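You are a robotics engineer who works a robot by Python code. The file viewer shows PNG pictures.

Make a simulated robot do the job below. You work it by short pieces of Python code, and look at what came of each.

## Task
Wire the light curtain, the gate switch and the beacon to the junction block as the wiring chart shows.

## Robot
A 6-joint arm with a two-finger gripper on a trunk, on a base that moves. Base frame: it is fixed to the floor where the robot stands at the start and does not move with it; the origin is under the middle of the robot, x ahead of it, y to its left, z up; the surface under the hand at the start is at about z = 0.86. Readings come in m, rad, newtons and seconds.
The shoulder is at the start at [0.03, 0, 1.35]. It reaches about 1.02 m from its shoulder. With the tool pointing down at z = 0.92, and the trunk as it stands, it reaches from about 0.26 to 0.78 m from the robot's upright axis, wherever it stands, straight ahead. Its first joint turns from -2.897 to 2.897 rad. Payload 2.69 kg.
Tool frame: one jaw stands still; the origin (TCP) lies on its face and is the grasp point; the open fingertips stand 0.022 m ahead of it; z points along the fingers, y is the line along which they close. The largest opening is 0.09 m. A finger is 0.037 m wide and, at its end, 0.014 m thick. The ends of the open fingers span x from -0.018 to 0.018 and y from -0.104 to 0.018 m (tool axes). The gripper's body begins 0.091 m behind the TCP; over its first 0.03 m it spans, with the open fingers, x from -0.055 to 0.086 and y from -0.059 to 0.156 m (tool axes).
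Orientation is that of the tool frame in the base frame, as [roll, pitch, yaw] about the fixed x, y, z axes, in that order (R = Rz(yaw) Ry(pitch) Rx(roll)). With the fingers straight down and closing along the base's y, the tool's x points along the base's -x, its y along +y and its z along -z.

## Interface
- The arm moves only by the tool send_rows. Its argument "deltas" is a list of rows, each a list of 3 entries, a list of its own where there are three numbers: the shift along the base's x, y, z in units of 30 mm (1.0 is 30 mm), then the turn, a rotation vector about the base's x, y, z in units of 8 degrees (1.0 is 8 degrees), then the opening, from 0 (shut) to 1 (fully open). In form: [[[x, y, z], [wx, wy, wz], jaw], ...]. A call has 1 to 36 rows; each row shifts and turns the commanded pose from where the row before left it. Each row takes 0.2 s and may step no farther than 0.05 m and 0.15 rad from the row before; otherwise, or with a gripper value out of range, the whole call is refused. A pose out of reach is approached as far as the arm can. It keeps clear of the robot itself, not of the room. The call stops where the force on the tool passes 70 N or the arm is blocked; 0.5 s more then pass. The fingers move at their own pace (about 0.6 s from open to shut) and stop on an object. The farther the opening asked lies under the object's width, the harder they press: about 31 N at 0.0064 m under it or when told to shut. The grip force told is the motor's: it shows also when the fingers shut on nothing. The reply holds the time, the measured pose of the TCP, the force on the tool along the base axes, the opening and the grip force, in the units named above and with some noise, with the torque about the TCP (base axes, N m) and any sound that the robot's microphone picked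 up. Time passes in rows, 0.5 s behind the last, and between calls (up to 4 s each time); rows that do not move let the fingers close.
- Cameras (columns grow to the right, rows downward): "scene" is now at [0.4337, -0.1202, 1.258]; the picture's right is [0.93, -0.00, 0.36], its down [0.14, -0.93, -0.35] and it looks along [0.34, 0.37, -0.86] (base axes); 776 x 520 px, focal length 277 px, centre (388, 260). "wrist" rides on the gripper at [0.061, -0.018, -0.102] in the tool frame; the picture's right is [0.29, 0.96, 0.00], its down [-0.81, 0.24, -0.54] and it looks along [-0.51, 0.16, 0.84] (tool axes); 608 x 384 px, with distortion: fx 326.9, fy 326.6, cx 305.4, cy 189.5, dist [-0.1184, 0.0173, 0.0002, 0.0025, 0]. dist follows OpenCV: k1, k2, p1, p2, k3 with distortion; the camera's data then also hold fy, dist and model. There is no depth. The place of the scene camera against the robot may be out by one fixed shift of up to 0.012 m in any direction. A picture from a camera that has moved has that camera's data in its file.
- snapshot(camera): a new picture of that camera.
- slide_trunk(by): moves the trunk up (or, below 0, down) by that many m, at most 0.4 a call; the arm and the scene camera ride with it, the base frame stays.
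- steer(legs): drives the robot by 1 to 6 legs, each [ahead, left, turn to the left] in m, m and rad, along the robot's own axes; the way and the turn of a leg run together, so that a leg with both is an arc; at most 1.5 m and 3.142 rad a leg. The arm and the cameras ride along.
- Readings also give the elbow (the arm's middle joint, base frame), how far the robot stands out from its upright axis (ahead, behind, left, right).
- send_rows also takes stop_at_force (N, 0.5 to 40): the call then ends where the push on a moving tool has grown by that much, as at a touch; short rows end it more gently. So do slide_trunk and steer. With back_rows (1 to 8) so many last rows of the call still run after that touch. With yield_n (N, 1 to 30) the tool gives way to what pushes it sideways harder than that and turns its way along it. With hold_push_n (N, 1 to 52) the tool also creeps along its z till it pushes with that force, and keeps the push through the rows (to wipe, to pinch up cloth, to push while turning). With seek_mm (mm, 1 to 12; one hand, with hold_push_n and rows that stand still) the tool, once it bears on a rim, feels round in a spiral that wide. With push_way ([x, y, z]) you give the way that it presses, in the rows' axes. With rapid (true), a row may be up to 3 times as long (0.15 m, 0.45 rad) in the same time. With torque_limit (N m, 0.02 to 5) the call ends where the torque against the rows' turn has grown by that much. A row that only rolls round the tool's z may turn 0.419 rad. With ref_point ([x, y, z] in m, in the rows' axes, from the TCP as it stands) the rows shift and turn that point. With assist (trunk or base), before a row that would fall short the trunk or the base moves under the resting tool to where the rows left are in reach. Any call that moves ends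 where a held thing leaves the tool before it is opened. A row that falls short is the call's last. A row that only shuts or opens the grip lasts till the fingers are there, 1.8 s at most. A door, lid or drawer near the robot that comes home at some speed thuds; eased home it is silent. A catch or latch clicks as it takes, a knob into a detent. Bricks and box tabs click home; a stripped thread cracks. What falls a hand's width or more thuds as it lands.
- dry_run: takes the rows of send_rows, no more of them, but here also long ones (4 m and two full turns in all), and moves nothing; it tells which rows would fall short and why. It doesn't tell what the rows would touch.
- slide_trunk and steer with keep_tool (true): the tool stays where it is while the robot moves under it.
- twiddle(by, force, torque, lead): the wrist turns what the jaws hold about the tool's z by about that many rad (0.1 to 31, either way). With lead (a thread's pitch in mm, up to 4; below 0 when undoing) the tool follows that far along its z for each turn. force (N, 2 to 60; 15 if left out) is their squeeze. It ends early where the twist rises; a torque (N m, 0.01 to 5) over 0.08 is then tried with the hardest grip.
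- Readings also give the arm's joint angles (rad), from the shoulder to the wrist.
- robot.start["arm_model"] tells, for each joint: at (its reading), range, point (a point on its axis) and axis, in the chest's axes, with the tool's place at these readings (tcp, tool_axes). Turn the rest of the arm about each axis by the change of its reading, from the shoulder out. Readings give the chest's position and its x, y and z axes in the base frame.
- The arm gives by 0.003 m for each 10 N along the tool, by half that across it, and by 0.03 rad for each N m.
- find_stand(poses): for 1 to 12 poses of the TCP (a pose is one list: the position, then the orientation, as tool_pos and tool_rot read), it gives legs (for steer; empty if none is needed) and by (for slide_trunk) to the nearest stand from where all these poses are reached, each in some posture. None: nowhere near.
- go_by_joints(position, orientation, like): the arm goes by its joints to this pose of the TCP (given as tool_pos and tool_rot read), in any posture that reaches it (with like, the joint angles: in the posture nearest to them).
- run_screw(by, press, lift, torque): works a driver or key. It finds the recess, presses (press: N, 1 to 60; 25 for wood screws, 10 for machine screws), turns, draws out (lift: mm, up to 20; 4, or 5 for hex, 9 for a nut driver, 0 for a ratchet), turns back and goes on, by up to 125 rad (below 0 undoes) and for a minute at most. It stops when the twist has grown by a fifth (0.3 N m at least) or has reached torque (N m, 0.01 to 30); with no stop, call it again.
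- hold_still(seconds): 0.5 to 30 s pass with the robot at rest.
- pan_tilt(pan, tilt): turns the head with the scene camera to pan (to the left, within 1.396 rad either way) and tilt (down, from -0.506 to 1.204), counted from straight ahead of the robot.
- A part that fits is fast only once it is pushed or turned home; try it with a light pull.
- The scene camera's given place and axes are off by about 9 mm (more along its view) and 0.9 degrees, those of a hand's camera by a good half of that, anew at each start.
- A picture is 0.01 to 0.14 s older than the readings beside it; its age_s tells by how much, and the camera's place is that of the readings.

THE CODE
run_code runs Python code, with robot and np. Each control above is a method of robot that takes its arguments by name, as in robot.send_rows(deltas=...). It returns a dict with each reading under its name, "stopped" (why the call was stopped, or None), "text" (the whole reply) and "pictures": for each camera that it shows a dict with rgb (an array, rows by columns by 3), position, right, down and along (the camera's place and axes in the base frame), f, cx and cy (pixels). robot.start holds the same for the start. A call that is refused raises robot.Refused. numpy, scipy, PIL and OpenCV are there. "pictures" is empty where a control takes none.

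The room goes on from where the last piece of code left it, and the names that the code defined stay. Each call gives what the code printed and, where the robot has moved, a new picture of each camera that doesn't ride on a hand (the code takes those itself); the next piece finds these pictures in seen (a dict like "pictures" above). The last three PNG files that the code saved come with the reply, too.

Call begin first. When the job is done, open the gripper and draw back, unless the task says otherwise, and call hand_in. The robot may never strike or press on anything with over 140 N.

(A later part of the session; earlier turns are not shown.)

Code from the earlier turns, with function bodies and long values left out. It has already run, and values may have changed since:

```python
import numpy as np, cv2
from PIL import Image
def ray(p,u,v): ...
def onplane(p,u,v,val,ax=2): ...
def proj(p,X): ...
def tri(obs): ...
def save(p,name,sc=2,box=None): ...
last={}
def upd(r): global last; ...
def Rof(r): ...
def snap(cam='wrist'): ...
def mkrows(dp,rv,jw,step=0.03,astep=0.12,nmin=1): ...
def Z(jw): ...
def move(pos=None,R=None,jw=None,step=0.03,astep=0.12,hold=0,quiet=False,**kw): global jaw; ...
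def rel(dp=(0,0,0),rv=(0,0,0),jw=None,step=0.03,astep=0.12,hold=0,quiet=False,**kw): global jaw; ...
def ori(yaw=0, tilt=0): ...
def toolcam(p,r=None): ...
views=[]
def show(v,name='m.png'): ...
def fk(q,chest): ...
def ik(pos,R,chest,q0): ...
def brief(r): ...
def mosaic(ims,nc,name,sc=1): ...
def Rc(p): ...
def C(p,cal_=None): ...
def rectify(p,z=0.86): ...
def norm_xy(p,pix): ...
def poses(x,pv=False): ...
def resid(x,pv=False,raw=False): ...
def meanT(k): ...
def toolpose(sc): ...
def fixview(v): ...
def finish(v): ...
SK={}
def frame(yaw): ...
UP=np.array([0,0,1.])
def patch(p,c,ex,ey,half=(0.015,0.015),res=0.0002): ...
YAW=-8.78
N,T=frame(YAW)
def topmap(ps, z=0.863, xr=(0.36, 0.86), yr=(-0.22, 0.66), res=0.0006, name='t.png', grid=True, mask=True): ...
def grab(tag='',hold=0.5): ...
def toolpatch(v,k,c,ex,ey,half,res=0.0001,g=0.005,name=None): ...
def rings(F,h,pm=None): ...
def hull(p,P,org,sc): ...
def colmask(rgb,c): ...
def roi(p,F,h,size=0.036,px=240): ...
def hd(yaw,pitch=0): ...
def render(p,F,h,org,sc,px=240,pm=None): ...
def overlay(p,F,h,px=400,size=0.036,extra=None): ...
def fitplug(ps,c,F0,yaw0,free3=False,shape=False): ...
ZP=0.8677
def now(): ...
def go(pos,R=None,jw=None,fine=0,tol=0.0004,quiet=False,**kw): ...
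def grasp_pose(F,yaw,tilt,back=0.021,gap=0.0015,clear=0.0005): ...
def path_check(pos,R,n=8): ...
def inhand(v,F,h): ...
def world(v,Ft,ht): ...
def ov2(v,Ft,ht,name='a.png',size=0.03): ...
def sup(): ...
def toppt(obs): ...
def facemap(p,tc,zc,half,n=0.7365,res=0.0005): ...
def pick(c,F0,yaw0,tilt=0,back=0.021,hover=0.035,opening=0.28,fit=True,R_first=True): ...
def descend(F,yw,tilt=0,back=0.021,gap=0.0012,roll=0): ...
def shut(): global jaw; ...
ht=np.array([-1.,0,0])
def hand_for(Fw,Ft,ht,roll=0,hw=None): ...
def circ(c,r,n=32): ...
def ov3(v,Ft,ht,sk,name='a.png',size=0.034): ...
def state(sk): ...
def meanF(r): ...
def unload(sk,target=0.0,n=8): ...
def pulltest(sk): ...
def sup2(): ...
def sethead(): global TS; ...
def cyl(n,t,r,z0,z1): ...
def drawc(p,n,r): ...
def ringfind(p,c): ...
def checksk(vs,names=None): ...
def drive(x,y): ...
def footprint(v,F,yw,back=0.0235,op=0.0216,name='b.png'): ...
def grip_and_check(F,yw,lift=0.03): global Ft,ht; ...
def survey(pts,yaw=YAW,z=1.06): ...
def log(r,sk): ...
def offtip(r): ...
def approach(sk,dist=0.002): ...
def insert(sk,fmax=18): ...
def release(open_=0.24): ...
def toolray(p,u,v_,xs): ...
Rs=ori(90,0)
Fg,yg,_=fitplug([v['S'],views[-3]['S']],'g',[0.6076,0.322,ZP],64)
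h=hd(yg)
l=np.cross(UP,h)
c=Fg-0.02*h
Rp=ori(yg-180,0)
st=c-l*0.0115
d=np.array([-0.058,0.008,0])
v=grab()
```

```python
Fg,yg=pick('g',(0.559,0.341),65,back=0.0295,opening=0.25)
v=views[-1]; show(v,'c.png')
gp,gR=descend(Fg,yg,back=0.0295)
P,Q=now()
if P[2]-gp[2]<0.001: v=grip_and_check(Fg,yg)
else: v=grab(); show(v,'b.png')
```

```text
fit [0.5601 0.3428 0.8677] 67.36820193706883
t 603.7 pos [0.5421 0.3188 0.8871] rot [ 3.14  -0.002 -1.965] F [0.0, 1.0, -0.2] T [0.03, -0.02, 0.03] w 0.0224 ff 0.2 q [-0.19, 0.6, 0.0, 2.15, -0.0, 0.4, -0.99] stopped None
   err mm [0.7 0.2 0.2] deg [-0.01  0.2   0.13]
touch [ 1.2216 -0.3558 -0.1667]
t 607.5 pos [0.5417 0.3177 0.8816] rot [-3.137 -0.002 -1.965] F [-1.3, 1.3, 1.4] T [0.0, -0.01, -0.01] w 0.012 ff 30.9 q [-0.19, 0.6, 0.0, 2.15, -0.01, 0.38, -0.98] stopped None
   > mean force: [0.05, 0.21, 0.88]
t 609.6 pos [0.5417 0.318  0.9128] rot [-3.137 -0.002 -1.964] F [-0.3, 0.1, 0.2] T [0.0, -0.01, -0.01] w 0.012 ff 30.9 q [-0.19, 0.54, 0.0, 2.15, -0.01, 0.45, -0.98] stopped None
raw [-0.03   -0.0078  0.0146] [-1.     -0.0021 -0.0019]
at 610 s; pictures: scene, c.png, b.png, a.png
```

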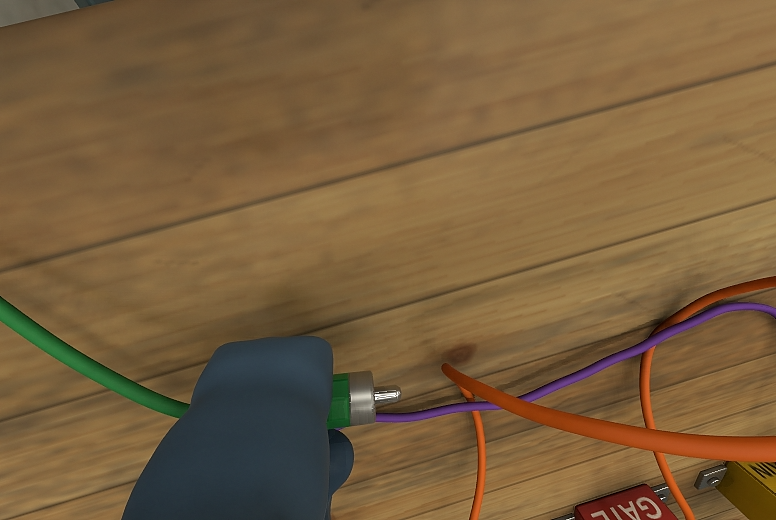

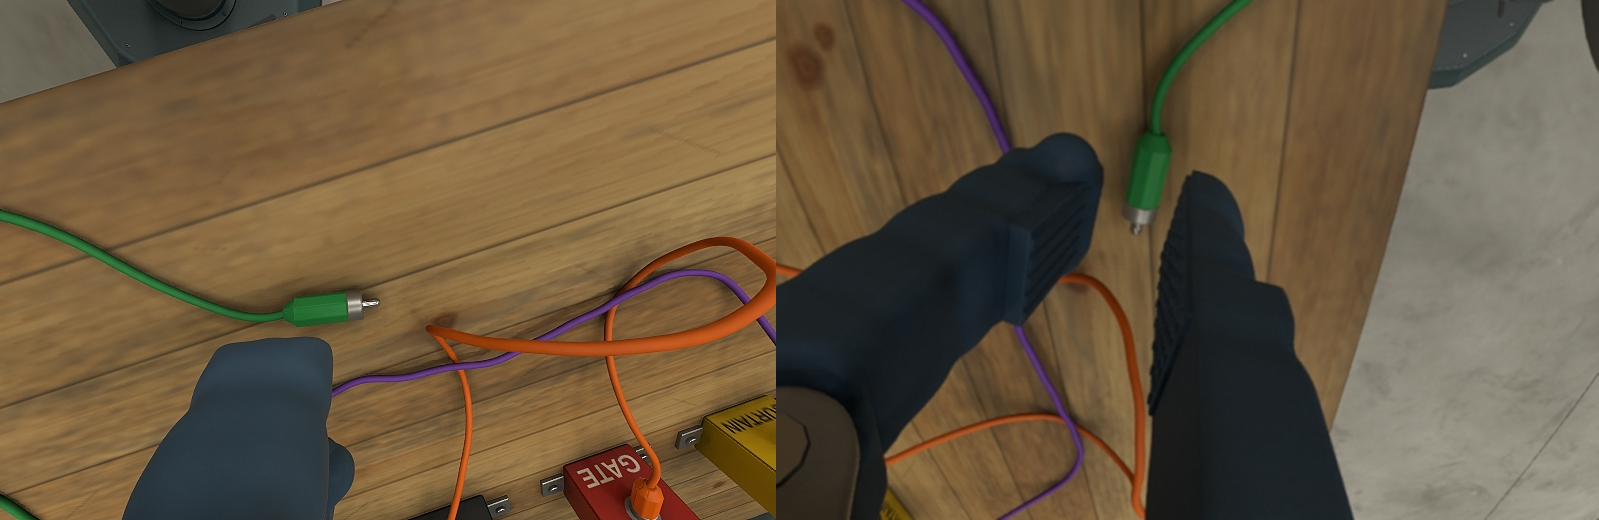

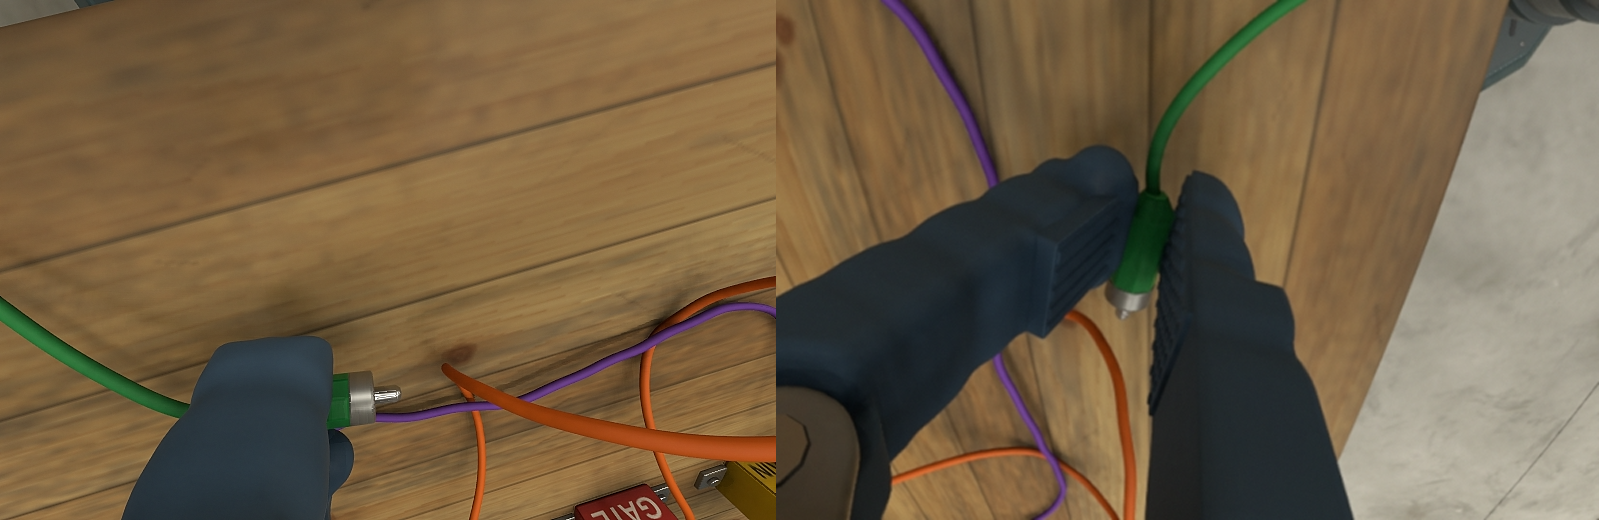

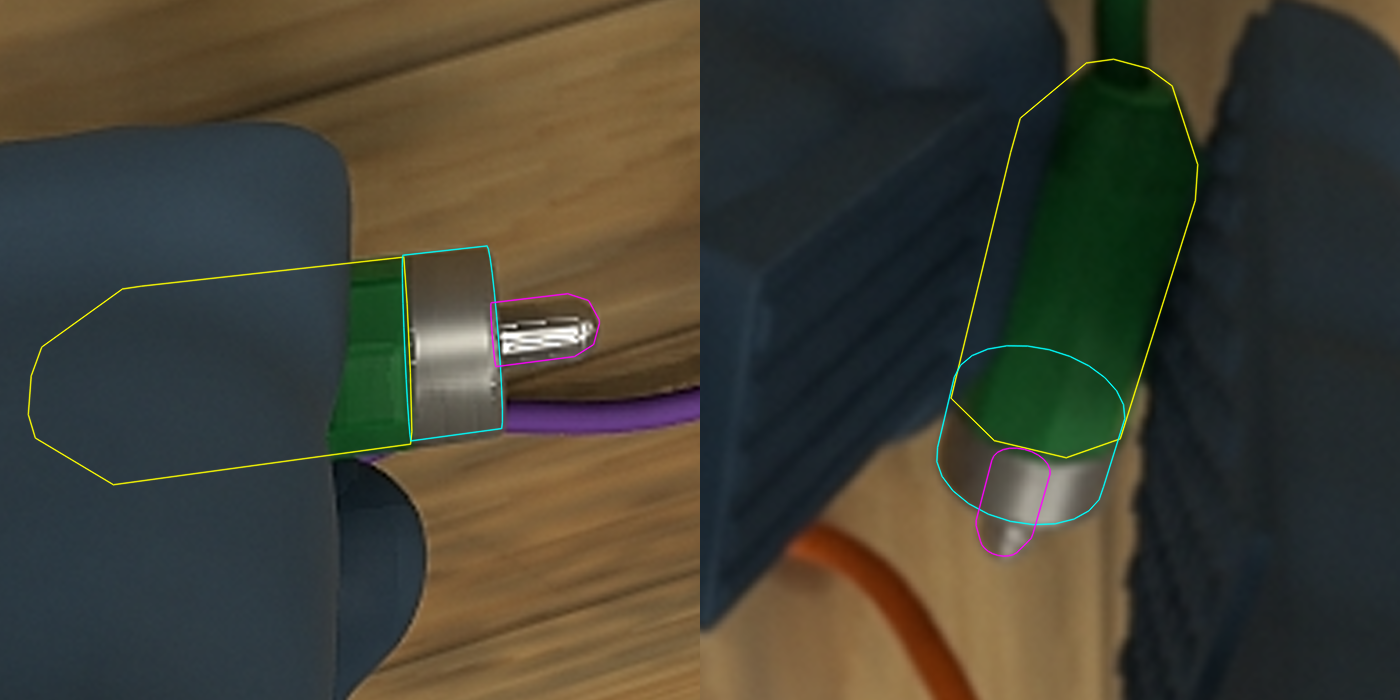

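```python
Ft=np.array([-0.0301,-0.0076,0.0139])
go([0.52,0.26,0.98],ori(67,0),step=0.015,quiet=True)
go([0.51,0.15,1.11],ori(60,0),step=0.015,quiet=True)
go([0.51,0.00,1.10],ori(25,0),step=0.015,quiet=True)
go([0.57,-0.07,1.02],ori(YAW,0),step=0.012)
va=grab(); show(va,'a.png')
sk=SK['bea']; RL=-30
p_,R_=hand_for(sk-0.09*N+0.04*UP,Ft,ht,roll=RL); path_check(p_,R_,3); go(p_,R_,step=0.01,astep=0.06,stop_at_force=5)
p_,R_=hand_for(sk-0.045*N,Ft,ht,roll=RL); go(p_,R_,fine=1,step=0.006,stop_at_force=4)
v=grab(); show(v,'b.png'); checksk([va,v]); ov3(v,Ft,ht,sk,'c.png',size=0.05)
```

```text
t 621.6 pos [ 0.5699 -0.0685  1.0184] rot [3.141 0.002 2.994] F [-0.5, 0.2, -1.0] T [-0.01, 0.02, -0.02] w 0.0113 ff 31.0 q [0.58, 0.54, 0.0, 1.74, 0.0, 0.86, -0.44] stopped None
   err mm [-0.4  1.  -0.7] deg [-0.01 -0.13  0.3 ]
    [ 0.48  0.57  0.    1.78 -0.24  0.76 -0.15] 0.0
    [ 0.37  0.62  0.    1.8  -0.53  0.72  0.19] 0.0
    [ 0.26  0.69  0.    1.79 -0.79  0.77  0.5 ] 0.0
t 626.4 pos [ 0.62   -0.0231  0.9543] rot [-2.615  0.     2.991] F [-0.2, 0.6, -0.6] T [0.02, -0.02, 0.02] w 0.0113 ff 31.4 q [0.26, 0.68, 0.0, 1.8, -0.8, 0.77, 0.51] stopped None
   err mm [0.6 0.6 0.9] deg [-0.18 -0.01  0.14]
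t 630.0 pos [ 0.6644 -0.0303  0.9133] rot [-2.621 -0.002  2.985] F [0.4, 0.3, 0.5] T [0.04, 0.0, 0.0] w 0.0113 ff 30.6 q [0.25, 0.83, 0.0, 1.63, -0.77, 0.79, 0.48] stopped None
   err mm [-0.3  0.1  0.3] deg [ 0.3   0.05 -0.18]
p2 [('W', -0.2, 0.6)]
p5 [('W', 0.0, 0.4)]
bea [('S', 0.2, 0.2), ('S', 0.4, 0.2), ('W', 0.2, 0.2)]
tip-socket n,t,z mm [-35.19   0.11   0.35] axis err deg [-0.15 -0.09]
at 630 s; pictures: scene, a.png, b.png, c.png
```

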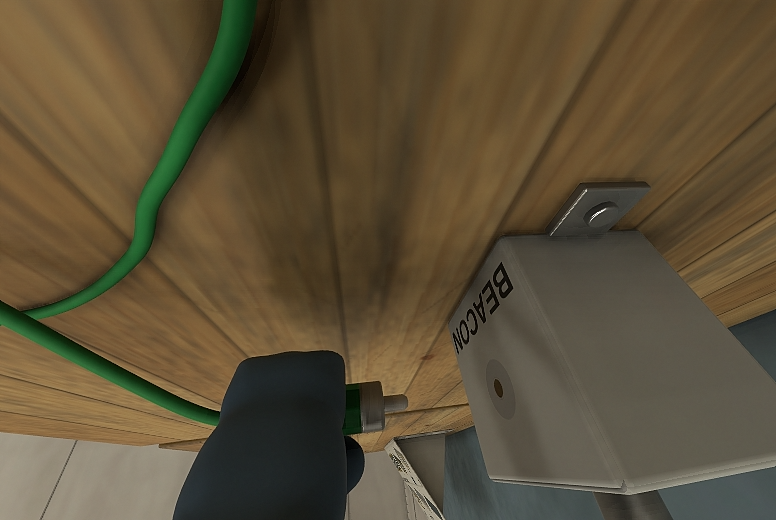

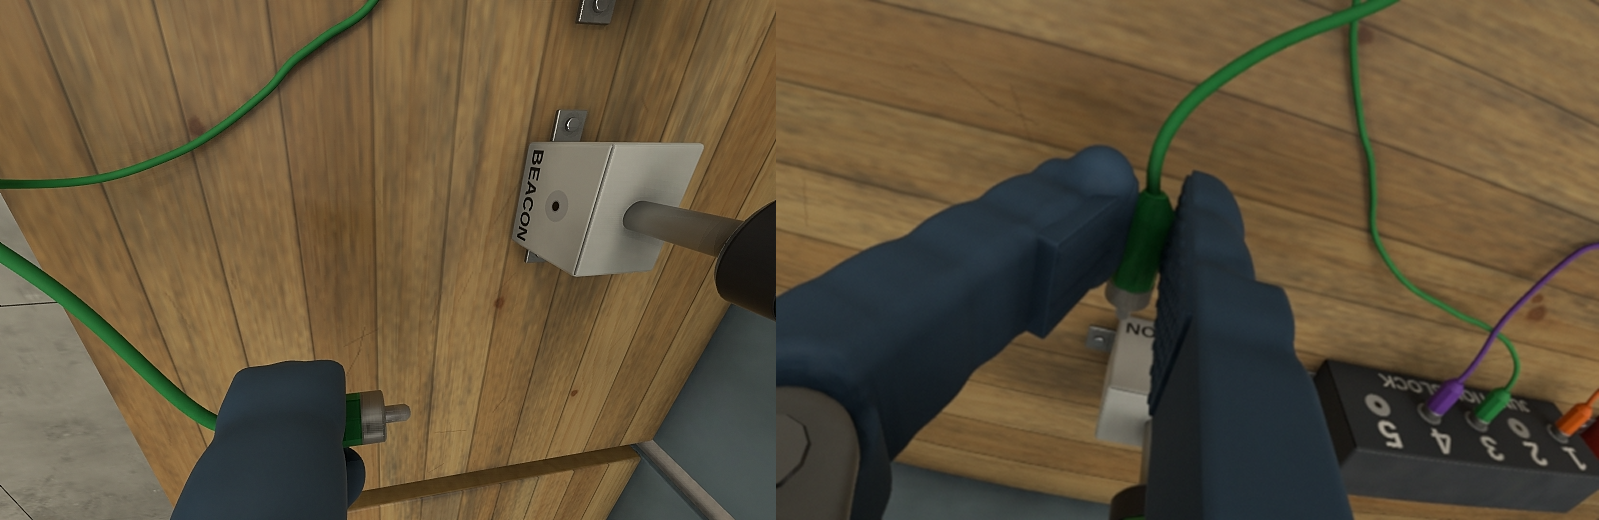

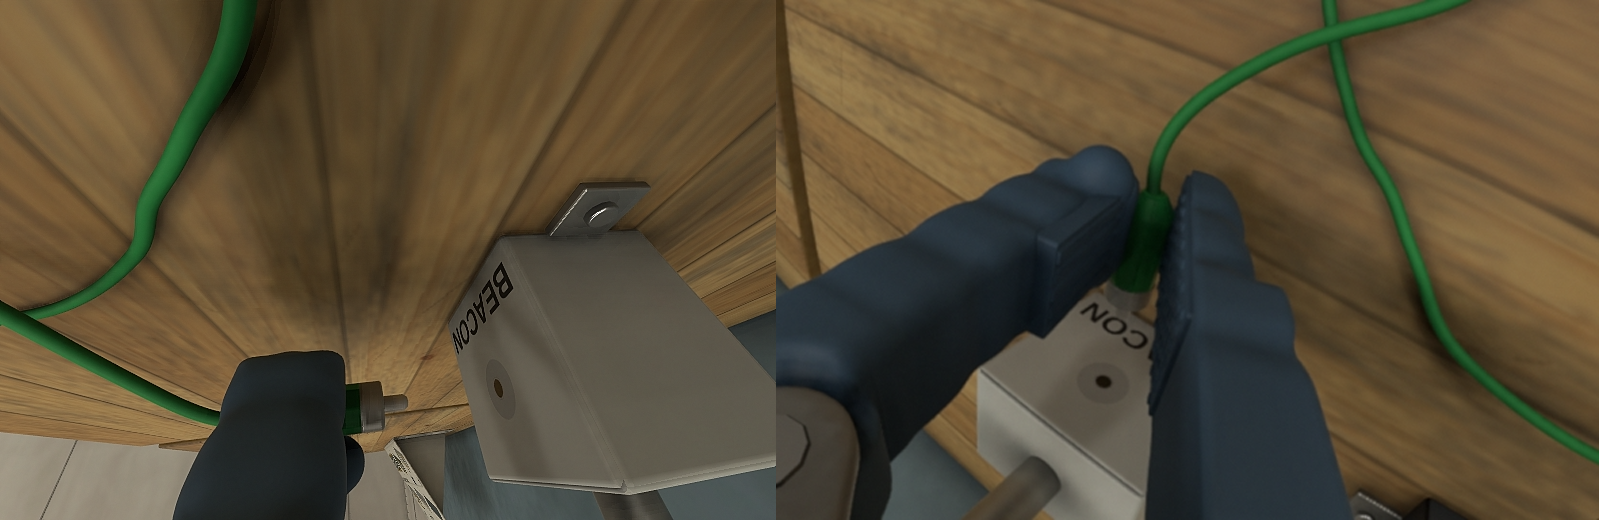

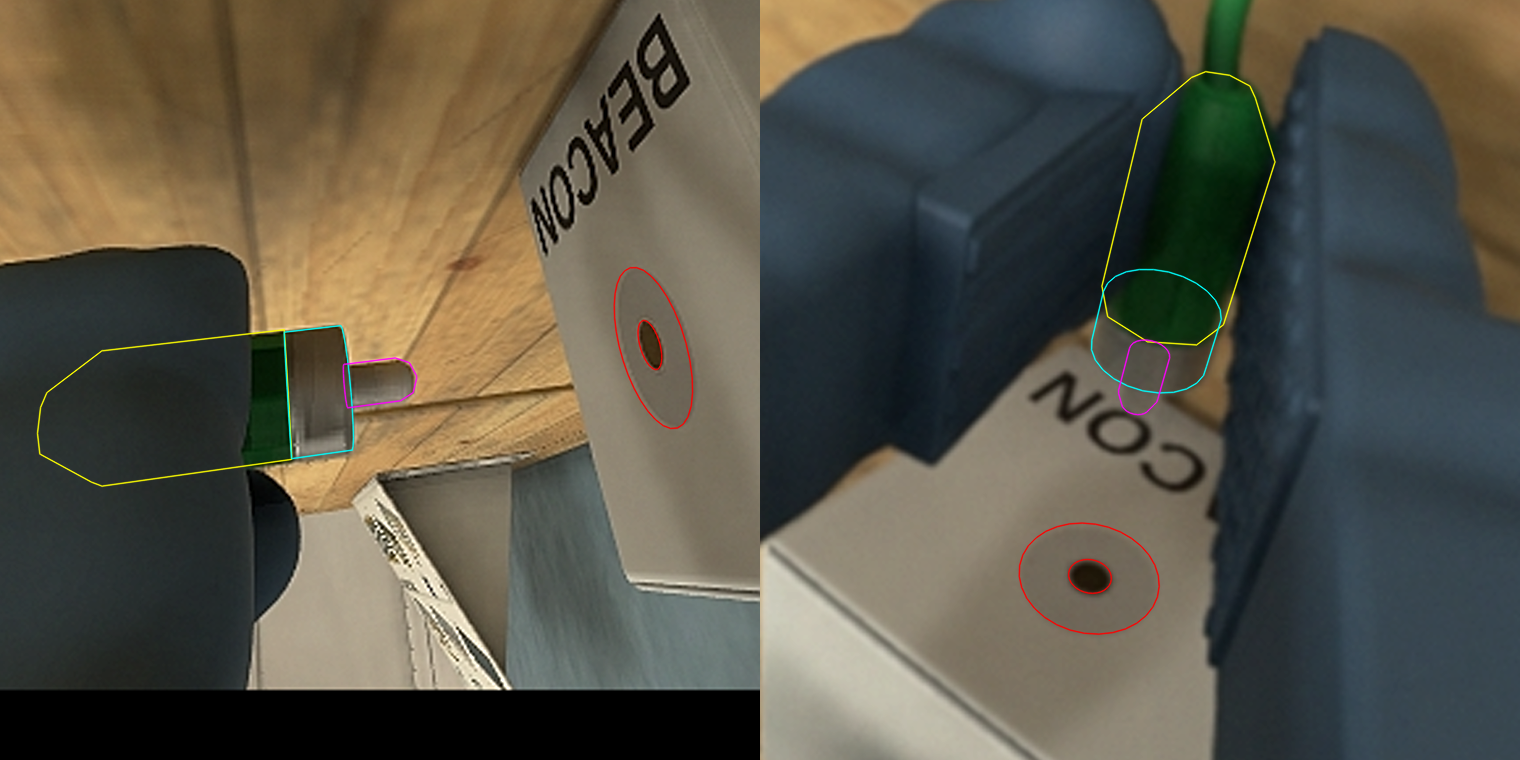

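```python
SK['bea']=SK['bea']+0.0002*T+0.0002*UP; sk=SK['bea']
Pb,Qb=now(); wb=v['W']
upd(robot.pan_tilt(pan=0.3,tilt=0.4)); sethead(); print(last['head pan, tilt'])
v=grab(); print('model pose change',(v['P']-Pb)*1000,np.degrees((v['Q']*Qb.inv()).as_rotvec()))
# how far did the hand really move? compare the socket in the wrist picture with the old camera pose
w_old=dict(wb); w_old['rgb']=v['w']['rgb']
a=ringfind(wb,sk)[0]; b=ringfind(w_old,sk)[0]; print('socket shift in wrist picture mm',(b-a)*1000)
checksk([dict(W=v['W'])],['bea','p5'])
```

```text
[0.298, 0.4]
model pose change [-0.0311  0.0937 -0.014 ] [ 0.0137  0.0416 -0.0507]
socket shift in wrist picture mm [0. 0. 0.]
bea [('W', 0.0, -0.2)]
at 632 s; pictures: scene
```

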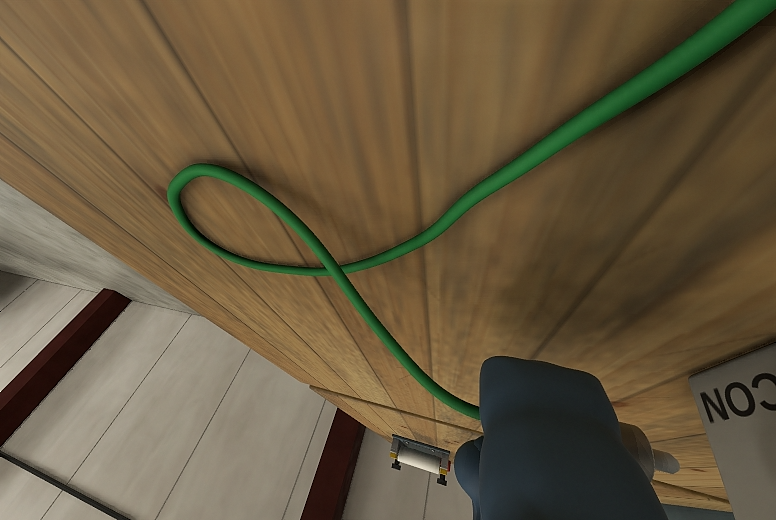

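```python
p_,R_=hand_for(sk-0.016*N,Ft,ht,roll=RL); r=go(p_,R_,fine=1,step=0.004,stop_at_force=4)
v=grab(); ov3(v,Ft,ht,sk,'c.png')
ok=False
if not r['stopped']:
    ok=insert(sk)
    v=grab(); show(v,'b.png')
    if ok: pulltest(sk)
```

```text
t 634.9 pos [ 0.6927 -0.035   0.9141] rot [-2.612  0.004  2.993] F [0.1, 0.2, 0.6] T [0.01, 0.04, 0.03] w 0.0113 ff 30.9 q [0.24, 0.88, 0.0, 1.52, -0.75, 0.83, 0.44] stopped None
   err mm [-0.1 -0.2  0.7] deg [-0.28 -0.16  0.31]
tip-socket n,t,z mm [-5.91 -0.23  0.83] axis err deg [0.31 0.2 ]
tip [-2.6 -0.2 -0.3] F ntz [-0.  -0.1 -0.2] Tq [-0.03  0.01 -0.04] w 0.0113 []
tip [ 0.3  0.  -0.3] F ntz [-0.2  0.3 -0.1] Tq [ 0.   -0.01 -0.04] w 0.0113 []
tip [ 1.8 -0.3 -0.4] F ntz [-1.9 -0.1 -0.9] Tq [-0.01  0.04 -0.02] w 0.0113 []
tip [ 3.  -0.3 -0.4] F ntz [-3.5 -0.6 -0.8] Tq [-0.01  0.05 -0.06] w 0.0113 []
tip [ 4.1 -0.3 -0.4] F ntz [-4.9 -2.1  0. ] Tq [-0.01  0.04 -0.18] w 0.0113 []
tip [ 4.8 -0.2 -0.4] F ntz [-7.5 -1.5  0.8] Tq [-0.03 -0.   -0.17] w 0.0113 []
tip [ 6.2 -0.3 -0.4] F ntz [-11.7  -0.5   0.8] Tq [-0.02  0.03 -0.2 ] w 0.0113 []
tip [ 9.2 -0.2 -0.4] F ntz [-8.8  0.1  0.6] Tq [ 0.02  0.04 -0.09] w 0.0113 ['heard: snap']
tip [ 9.8 -0.2 -0.3] F ntz [-9.1  0.4  0.6] Tq [-0.    0.07 -0.12] w 0.0113 []
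tip [10.2 -0.3 -0.4] F ntz [-11.6   0.7   1.2] Tq [-0.05  0.11 -0.14] w 0.0113 []
tip [10.3 -0.3 -0.4] F ntz [-14.7   1.6   1.3] Tq [ 0.01  0.11 -0.16] w 0.0113 []
tip [10.3 -0.2 -0.4] F ntz [-17.9  -0.7   2. ] Tq [ 0.01  0.08 -0.17] w 0.0113 []
tip [10.3 -0.3 -0.4] F ntz [-20.4  -0.1   0.4] Tq [-0.03  0.1  -0.21] w 0.0113 []
snap heard 10.3
tip [10.3 -0.2 -0.2] F ntz [-0.2  1.6  0.8] Tq [0.02 0.   0.05] w 0.0113 []
tip [10.2 -0.2 -0.2] F ntz [ 2.8 -0.9  1.1] Tq [ 0.01 -0.05 -0.02] w 0.0113 []
moved under light pull (mm) -0.05
tip [10.2 -0.1 -0.3] F ntz [-0.5  1.1  1.3] Tq [-0.03 -0.05  0.02] w 0.0113 []
at 666 s; pictures: scene, c.png, b.png
```

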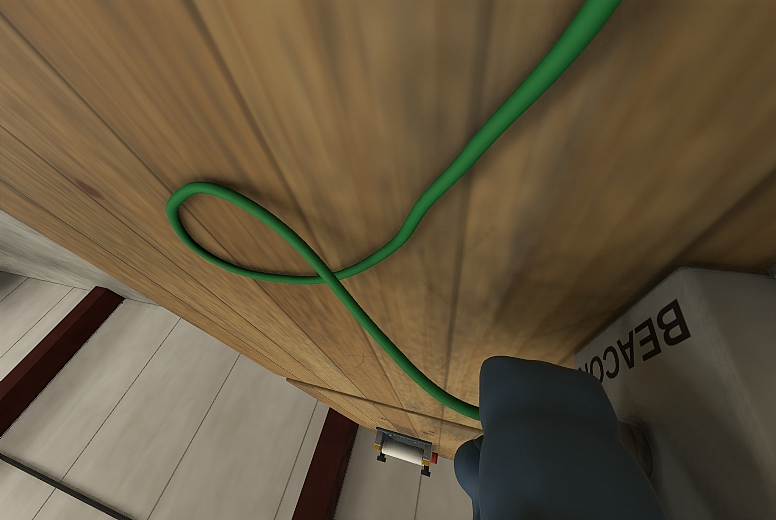

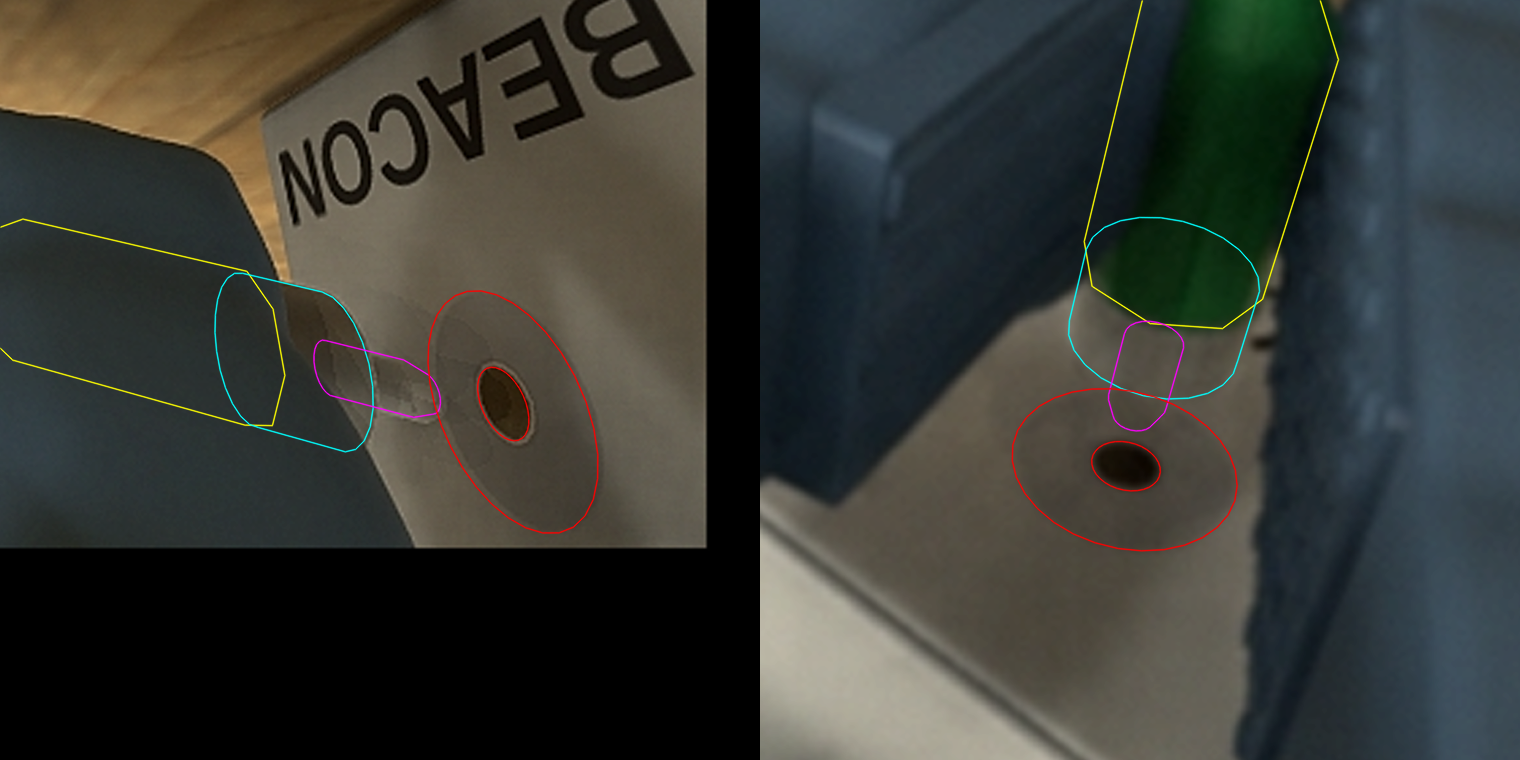

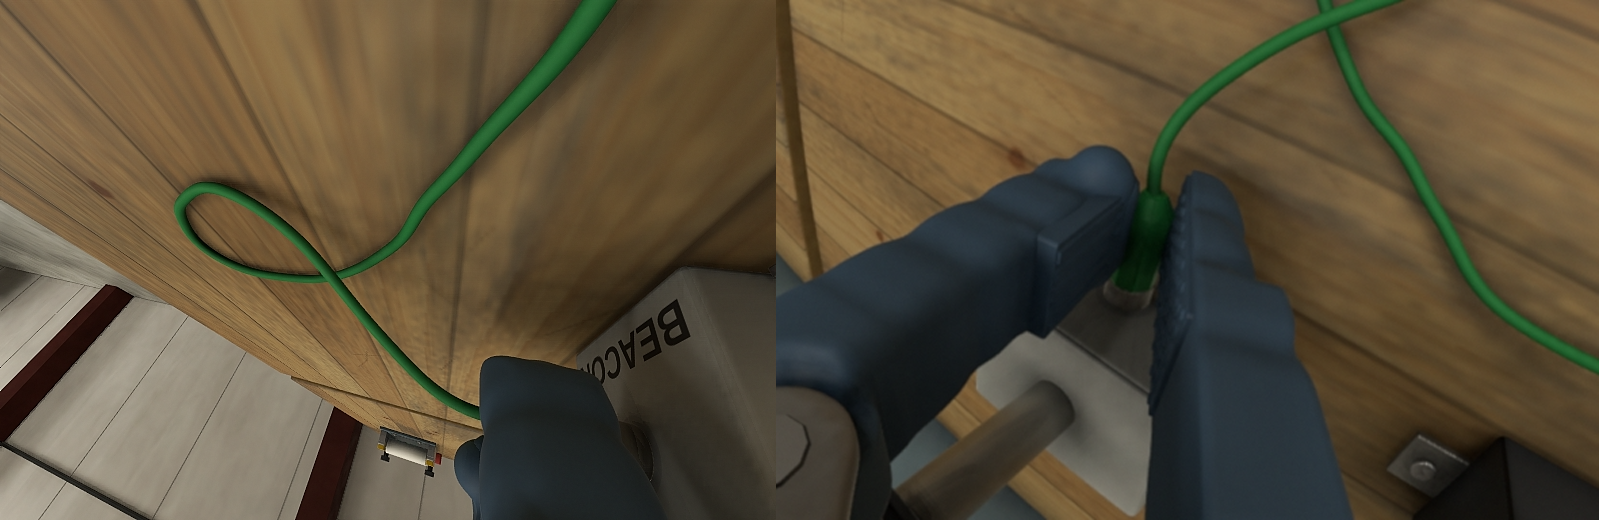

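```python
release(open_=0.24)
go([0.61,0.02,1.04],ori(YAW,0),step=0.02,astep=0.08,stop_at_force=6)
upd(robot.pan_tilt(pan=-0.15,tilt=0.4)); sethead()
shots={}
def look(name,n_off,t_off,z,tilt):
    c=SK[name]-n_off*N+t_off*T; go([c[0],c[1],z],ori(YAW,tilt),quiet=True,step=0.03); shots[name]=grab()
look('bea',0.11,-0.04,0.99,15)
go([0.62,0.10,1.03],ori(YAW,0),quiet=True)
look('p4',0.04,-0.055,1.0,0)
look('p3',0.04,-0.055,1.0,0)
look('p1',0.05,-0.055,1.0,5)
def flush(name,v):
    im=patch(v['S'],SK[name]-0.018*N,-T,-N,(0.02,0.03),0.0001).copy()
    for s_ in (0,0.008):
        j=int((0.03-0.018+s_)/0.0001); cv2.line(im,(0,j),(100,j),(0,255,255),1); cv2.line(im,(300,j),(400,j),(0,255,255),1)
    cv2.putText(im,name,(5,590),0,0.8,(255,255,255),2); return cv2.convertScaleAbs(im,alpha=1.4)
mosaic([flush(n,shots[n]) for n in ('p1','p3','p4','bea')],4,'a.png')
show(shots['p3'],'b.png'); show(shots['bea'],'c.png')
```

```text
t 672.0 pos [0.6487 0.0026 0.9603] rot [-2.613  0.006  2.995] F [0.6, -0.4, -0.2] T [-0.06, -0.04, 0.03] w 0.0218 ff 0.1 q [0.2, 0.7, 0.0, 1.72, -0.75, 0.83, 0.5] stopped None
t 676.1 pos [0.6099 0.0198 1.0409] rot [-3.138 -0.003  2.989] F [-0.5, 0.2, 0.5] T [0.0, -0.01, 0.02] w 0.0218 ff 0.0 q [0.4, 0.5, 0.0, 1.74, -0.0, 0.9, -0.25] stopped None
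   err mm [-0.6  0.   0.2] deg [-0.14  0.26  0.03]
at 686 s; pictures: scene, a.png, b.png, c.png
```

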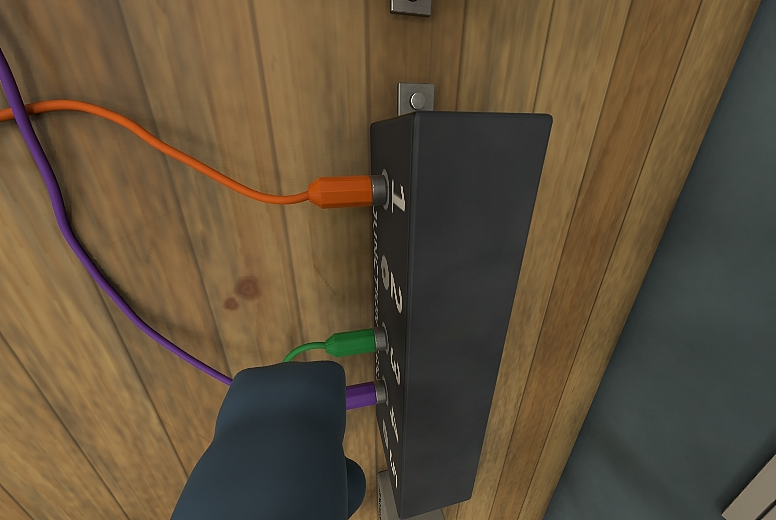

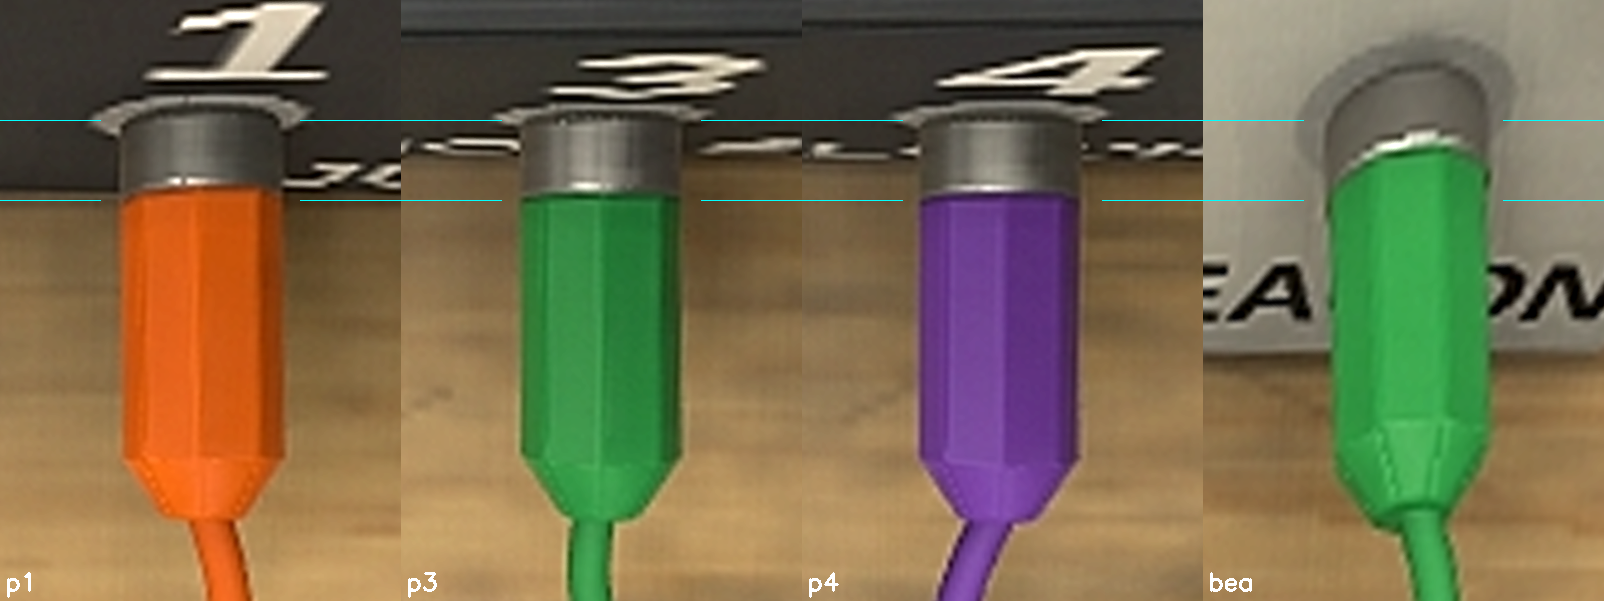

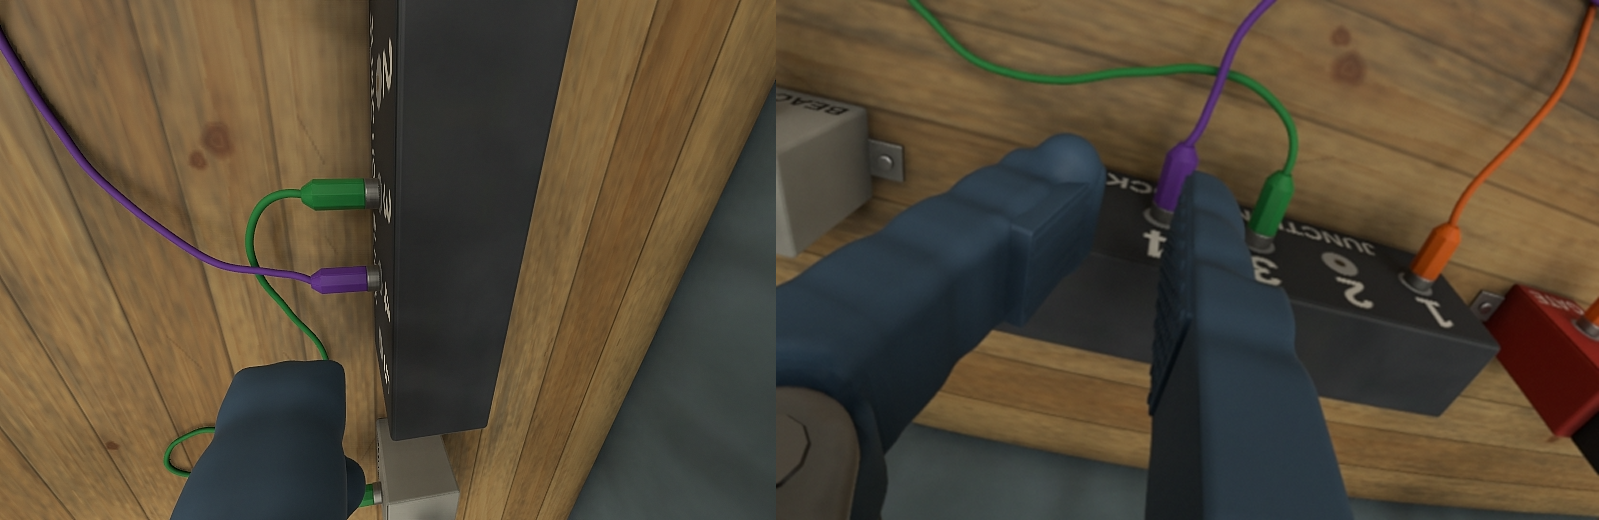

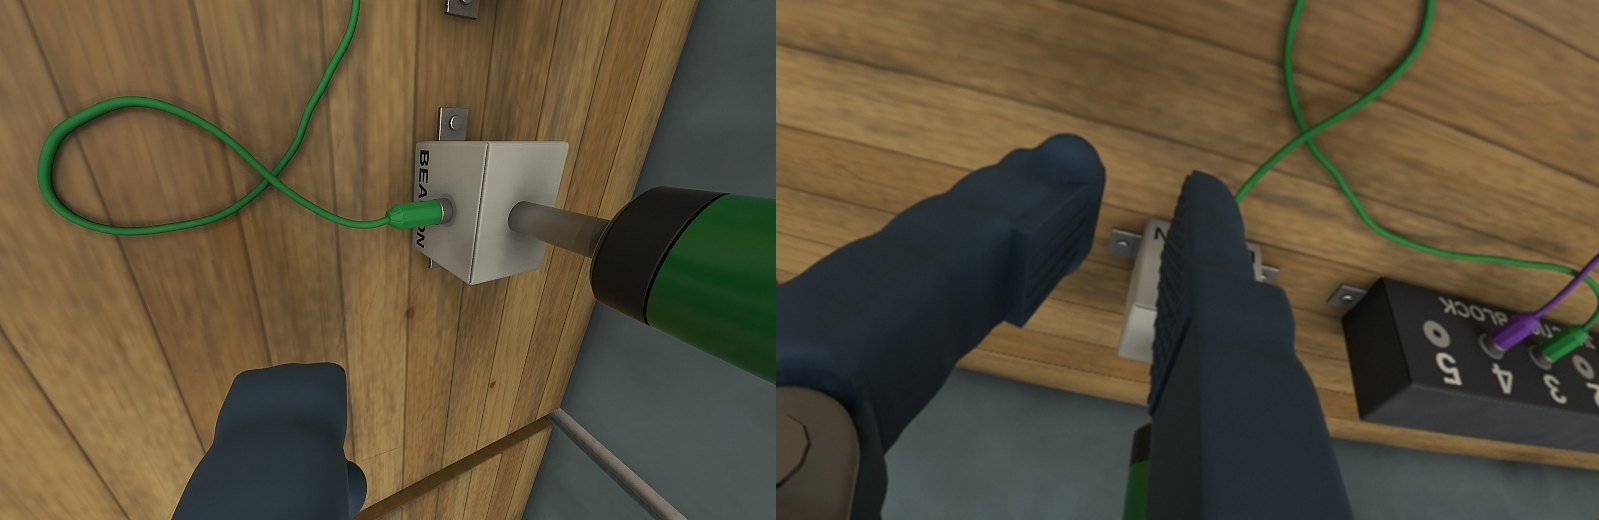

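```python
go([0.66,0.28,1.08],ori(YAW,10),quiet=True,jw=1.0)
look('gate',0.12,-0.03,1.05,15)
look('cur',0.13,-0.06,1.05,20)
mosaic([flush(n,shots[n]) for n in ('cur','gate')],2,'a.png')
go([0.50,0.22,1.25],ori(YAW,0),step=0.03)
upd(robot.pan_tilt(pan=-0.55,tilt=0.0))
r=upd(robot.hold_still(seconds=3)); brief(r)
q=snap('scene'); Image.fromarray(np.rot90(q['rgb'])).resize((1040,1552),Image.LANCZOS).save('b.png')
```

```text
t 695.8 pos [0.5006 0.2143 1.2513] rot [3.14  0.003 2.989] F [0.5, -0.1, -1.4] T [-0.01, 0.01, 0.03] w 0.0899 ff 0.0 q [0.06, -0.04, 0.0, 1.88, 0.0, 1.3, 0.09] stopped None
   err mm [-0.2 -5.6  0.6] deg [ 0.13 -0.15 -0.02]
t 700.1 pos [0.5008 0.2144 1.2512] rot [3.14  0.003 2.989] F [0.0, -0.1, 0.2] T [0.0, -0.01, 0.02] w 0.0899 ff 0.1 q [0.06, -0.04, 0.0, 1.88, 0.0, 1.3, 0.09] stopped None
   > mean force: [0.03, -0.15, 0.02]
at 700 s; pictures: scene, a.png, b.png
```

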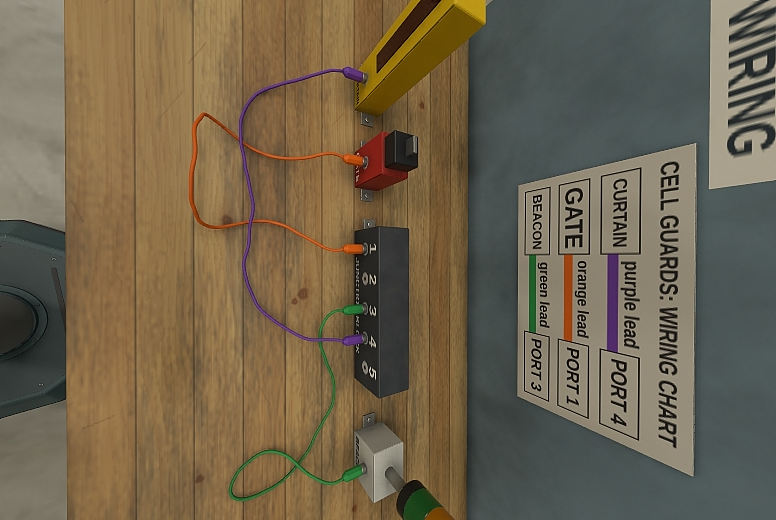

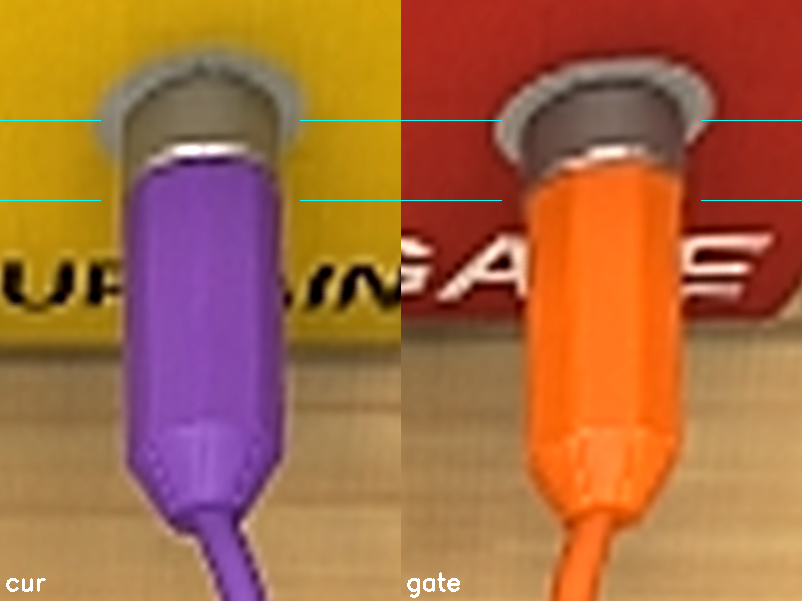

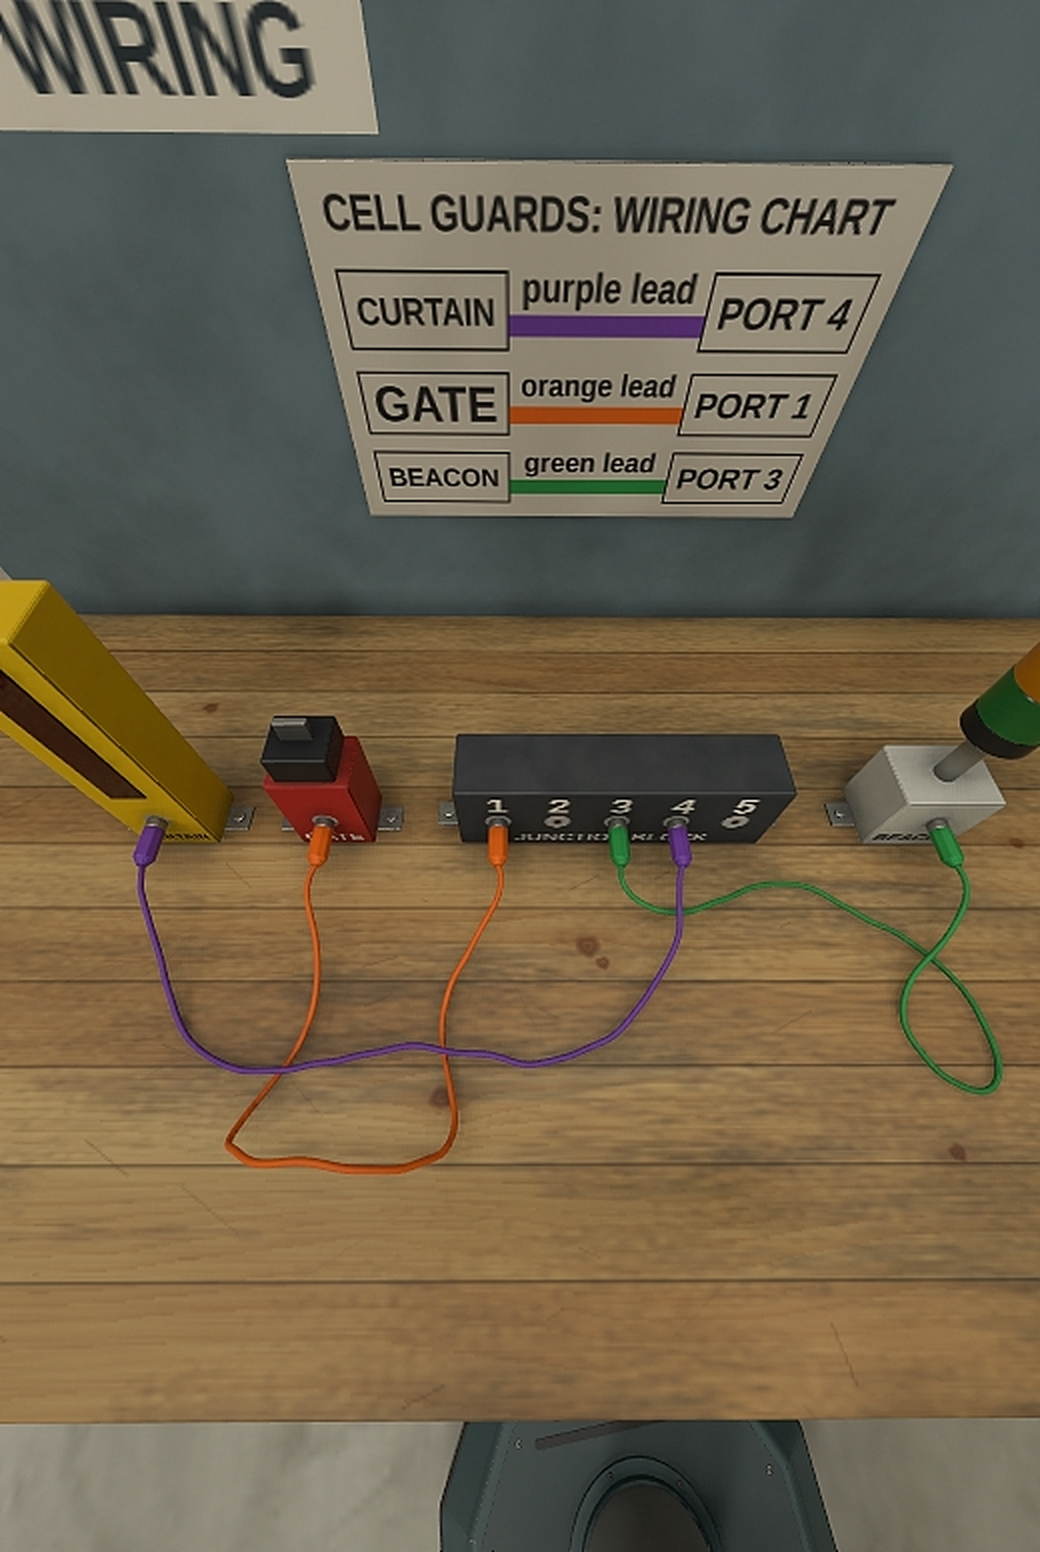

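Request:
hand_in()

```text
Handed in.
```

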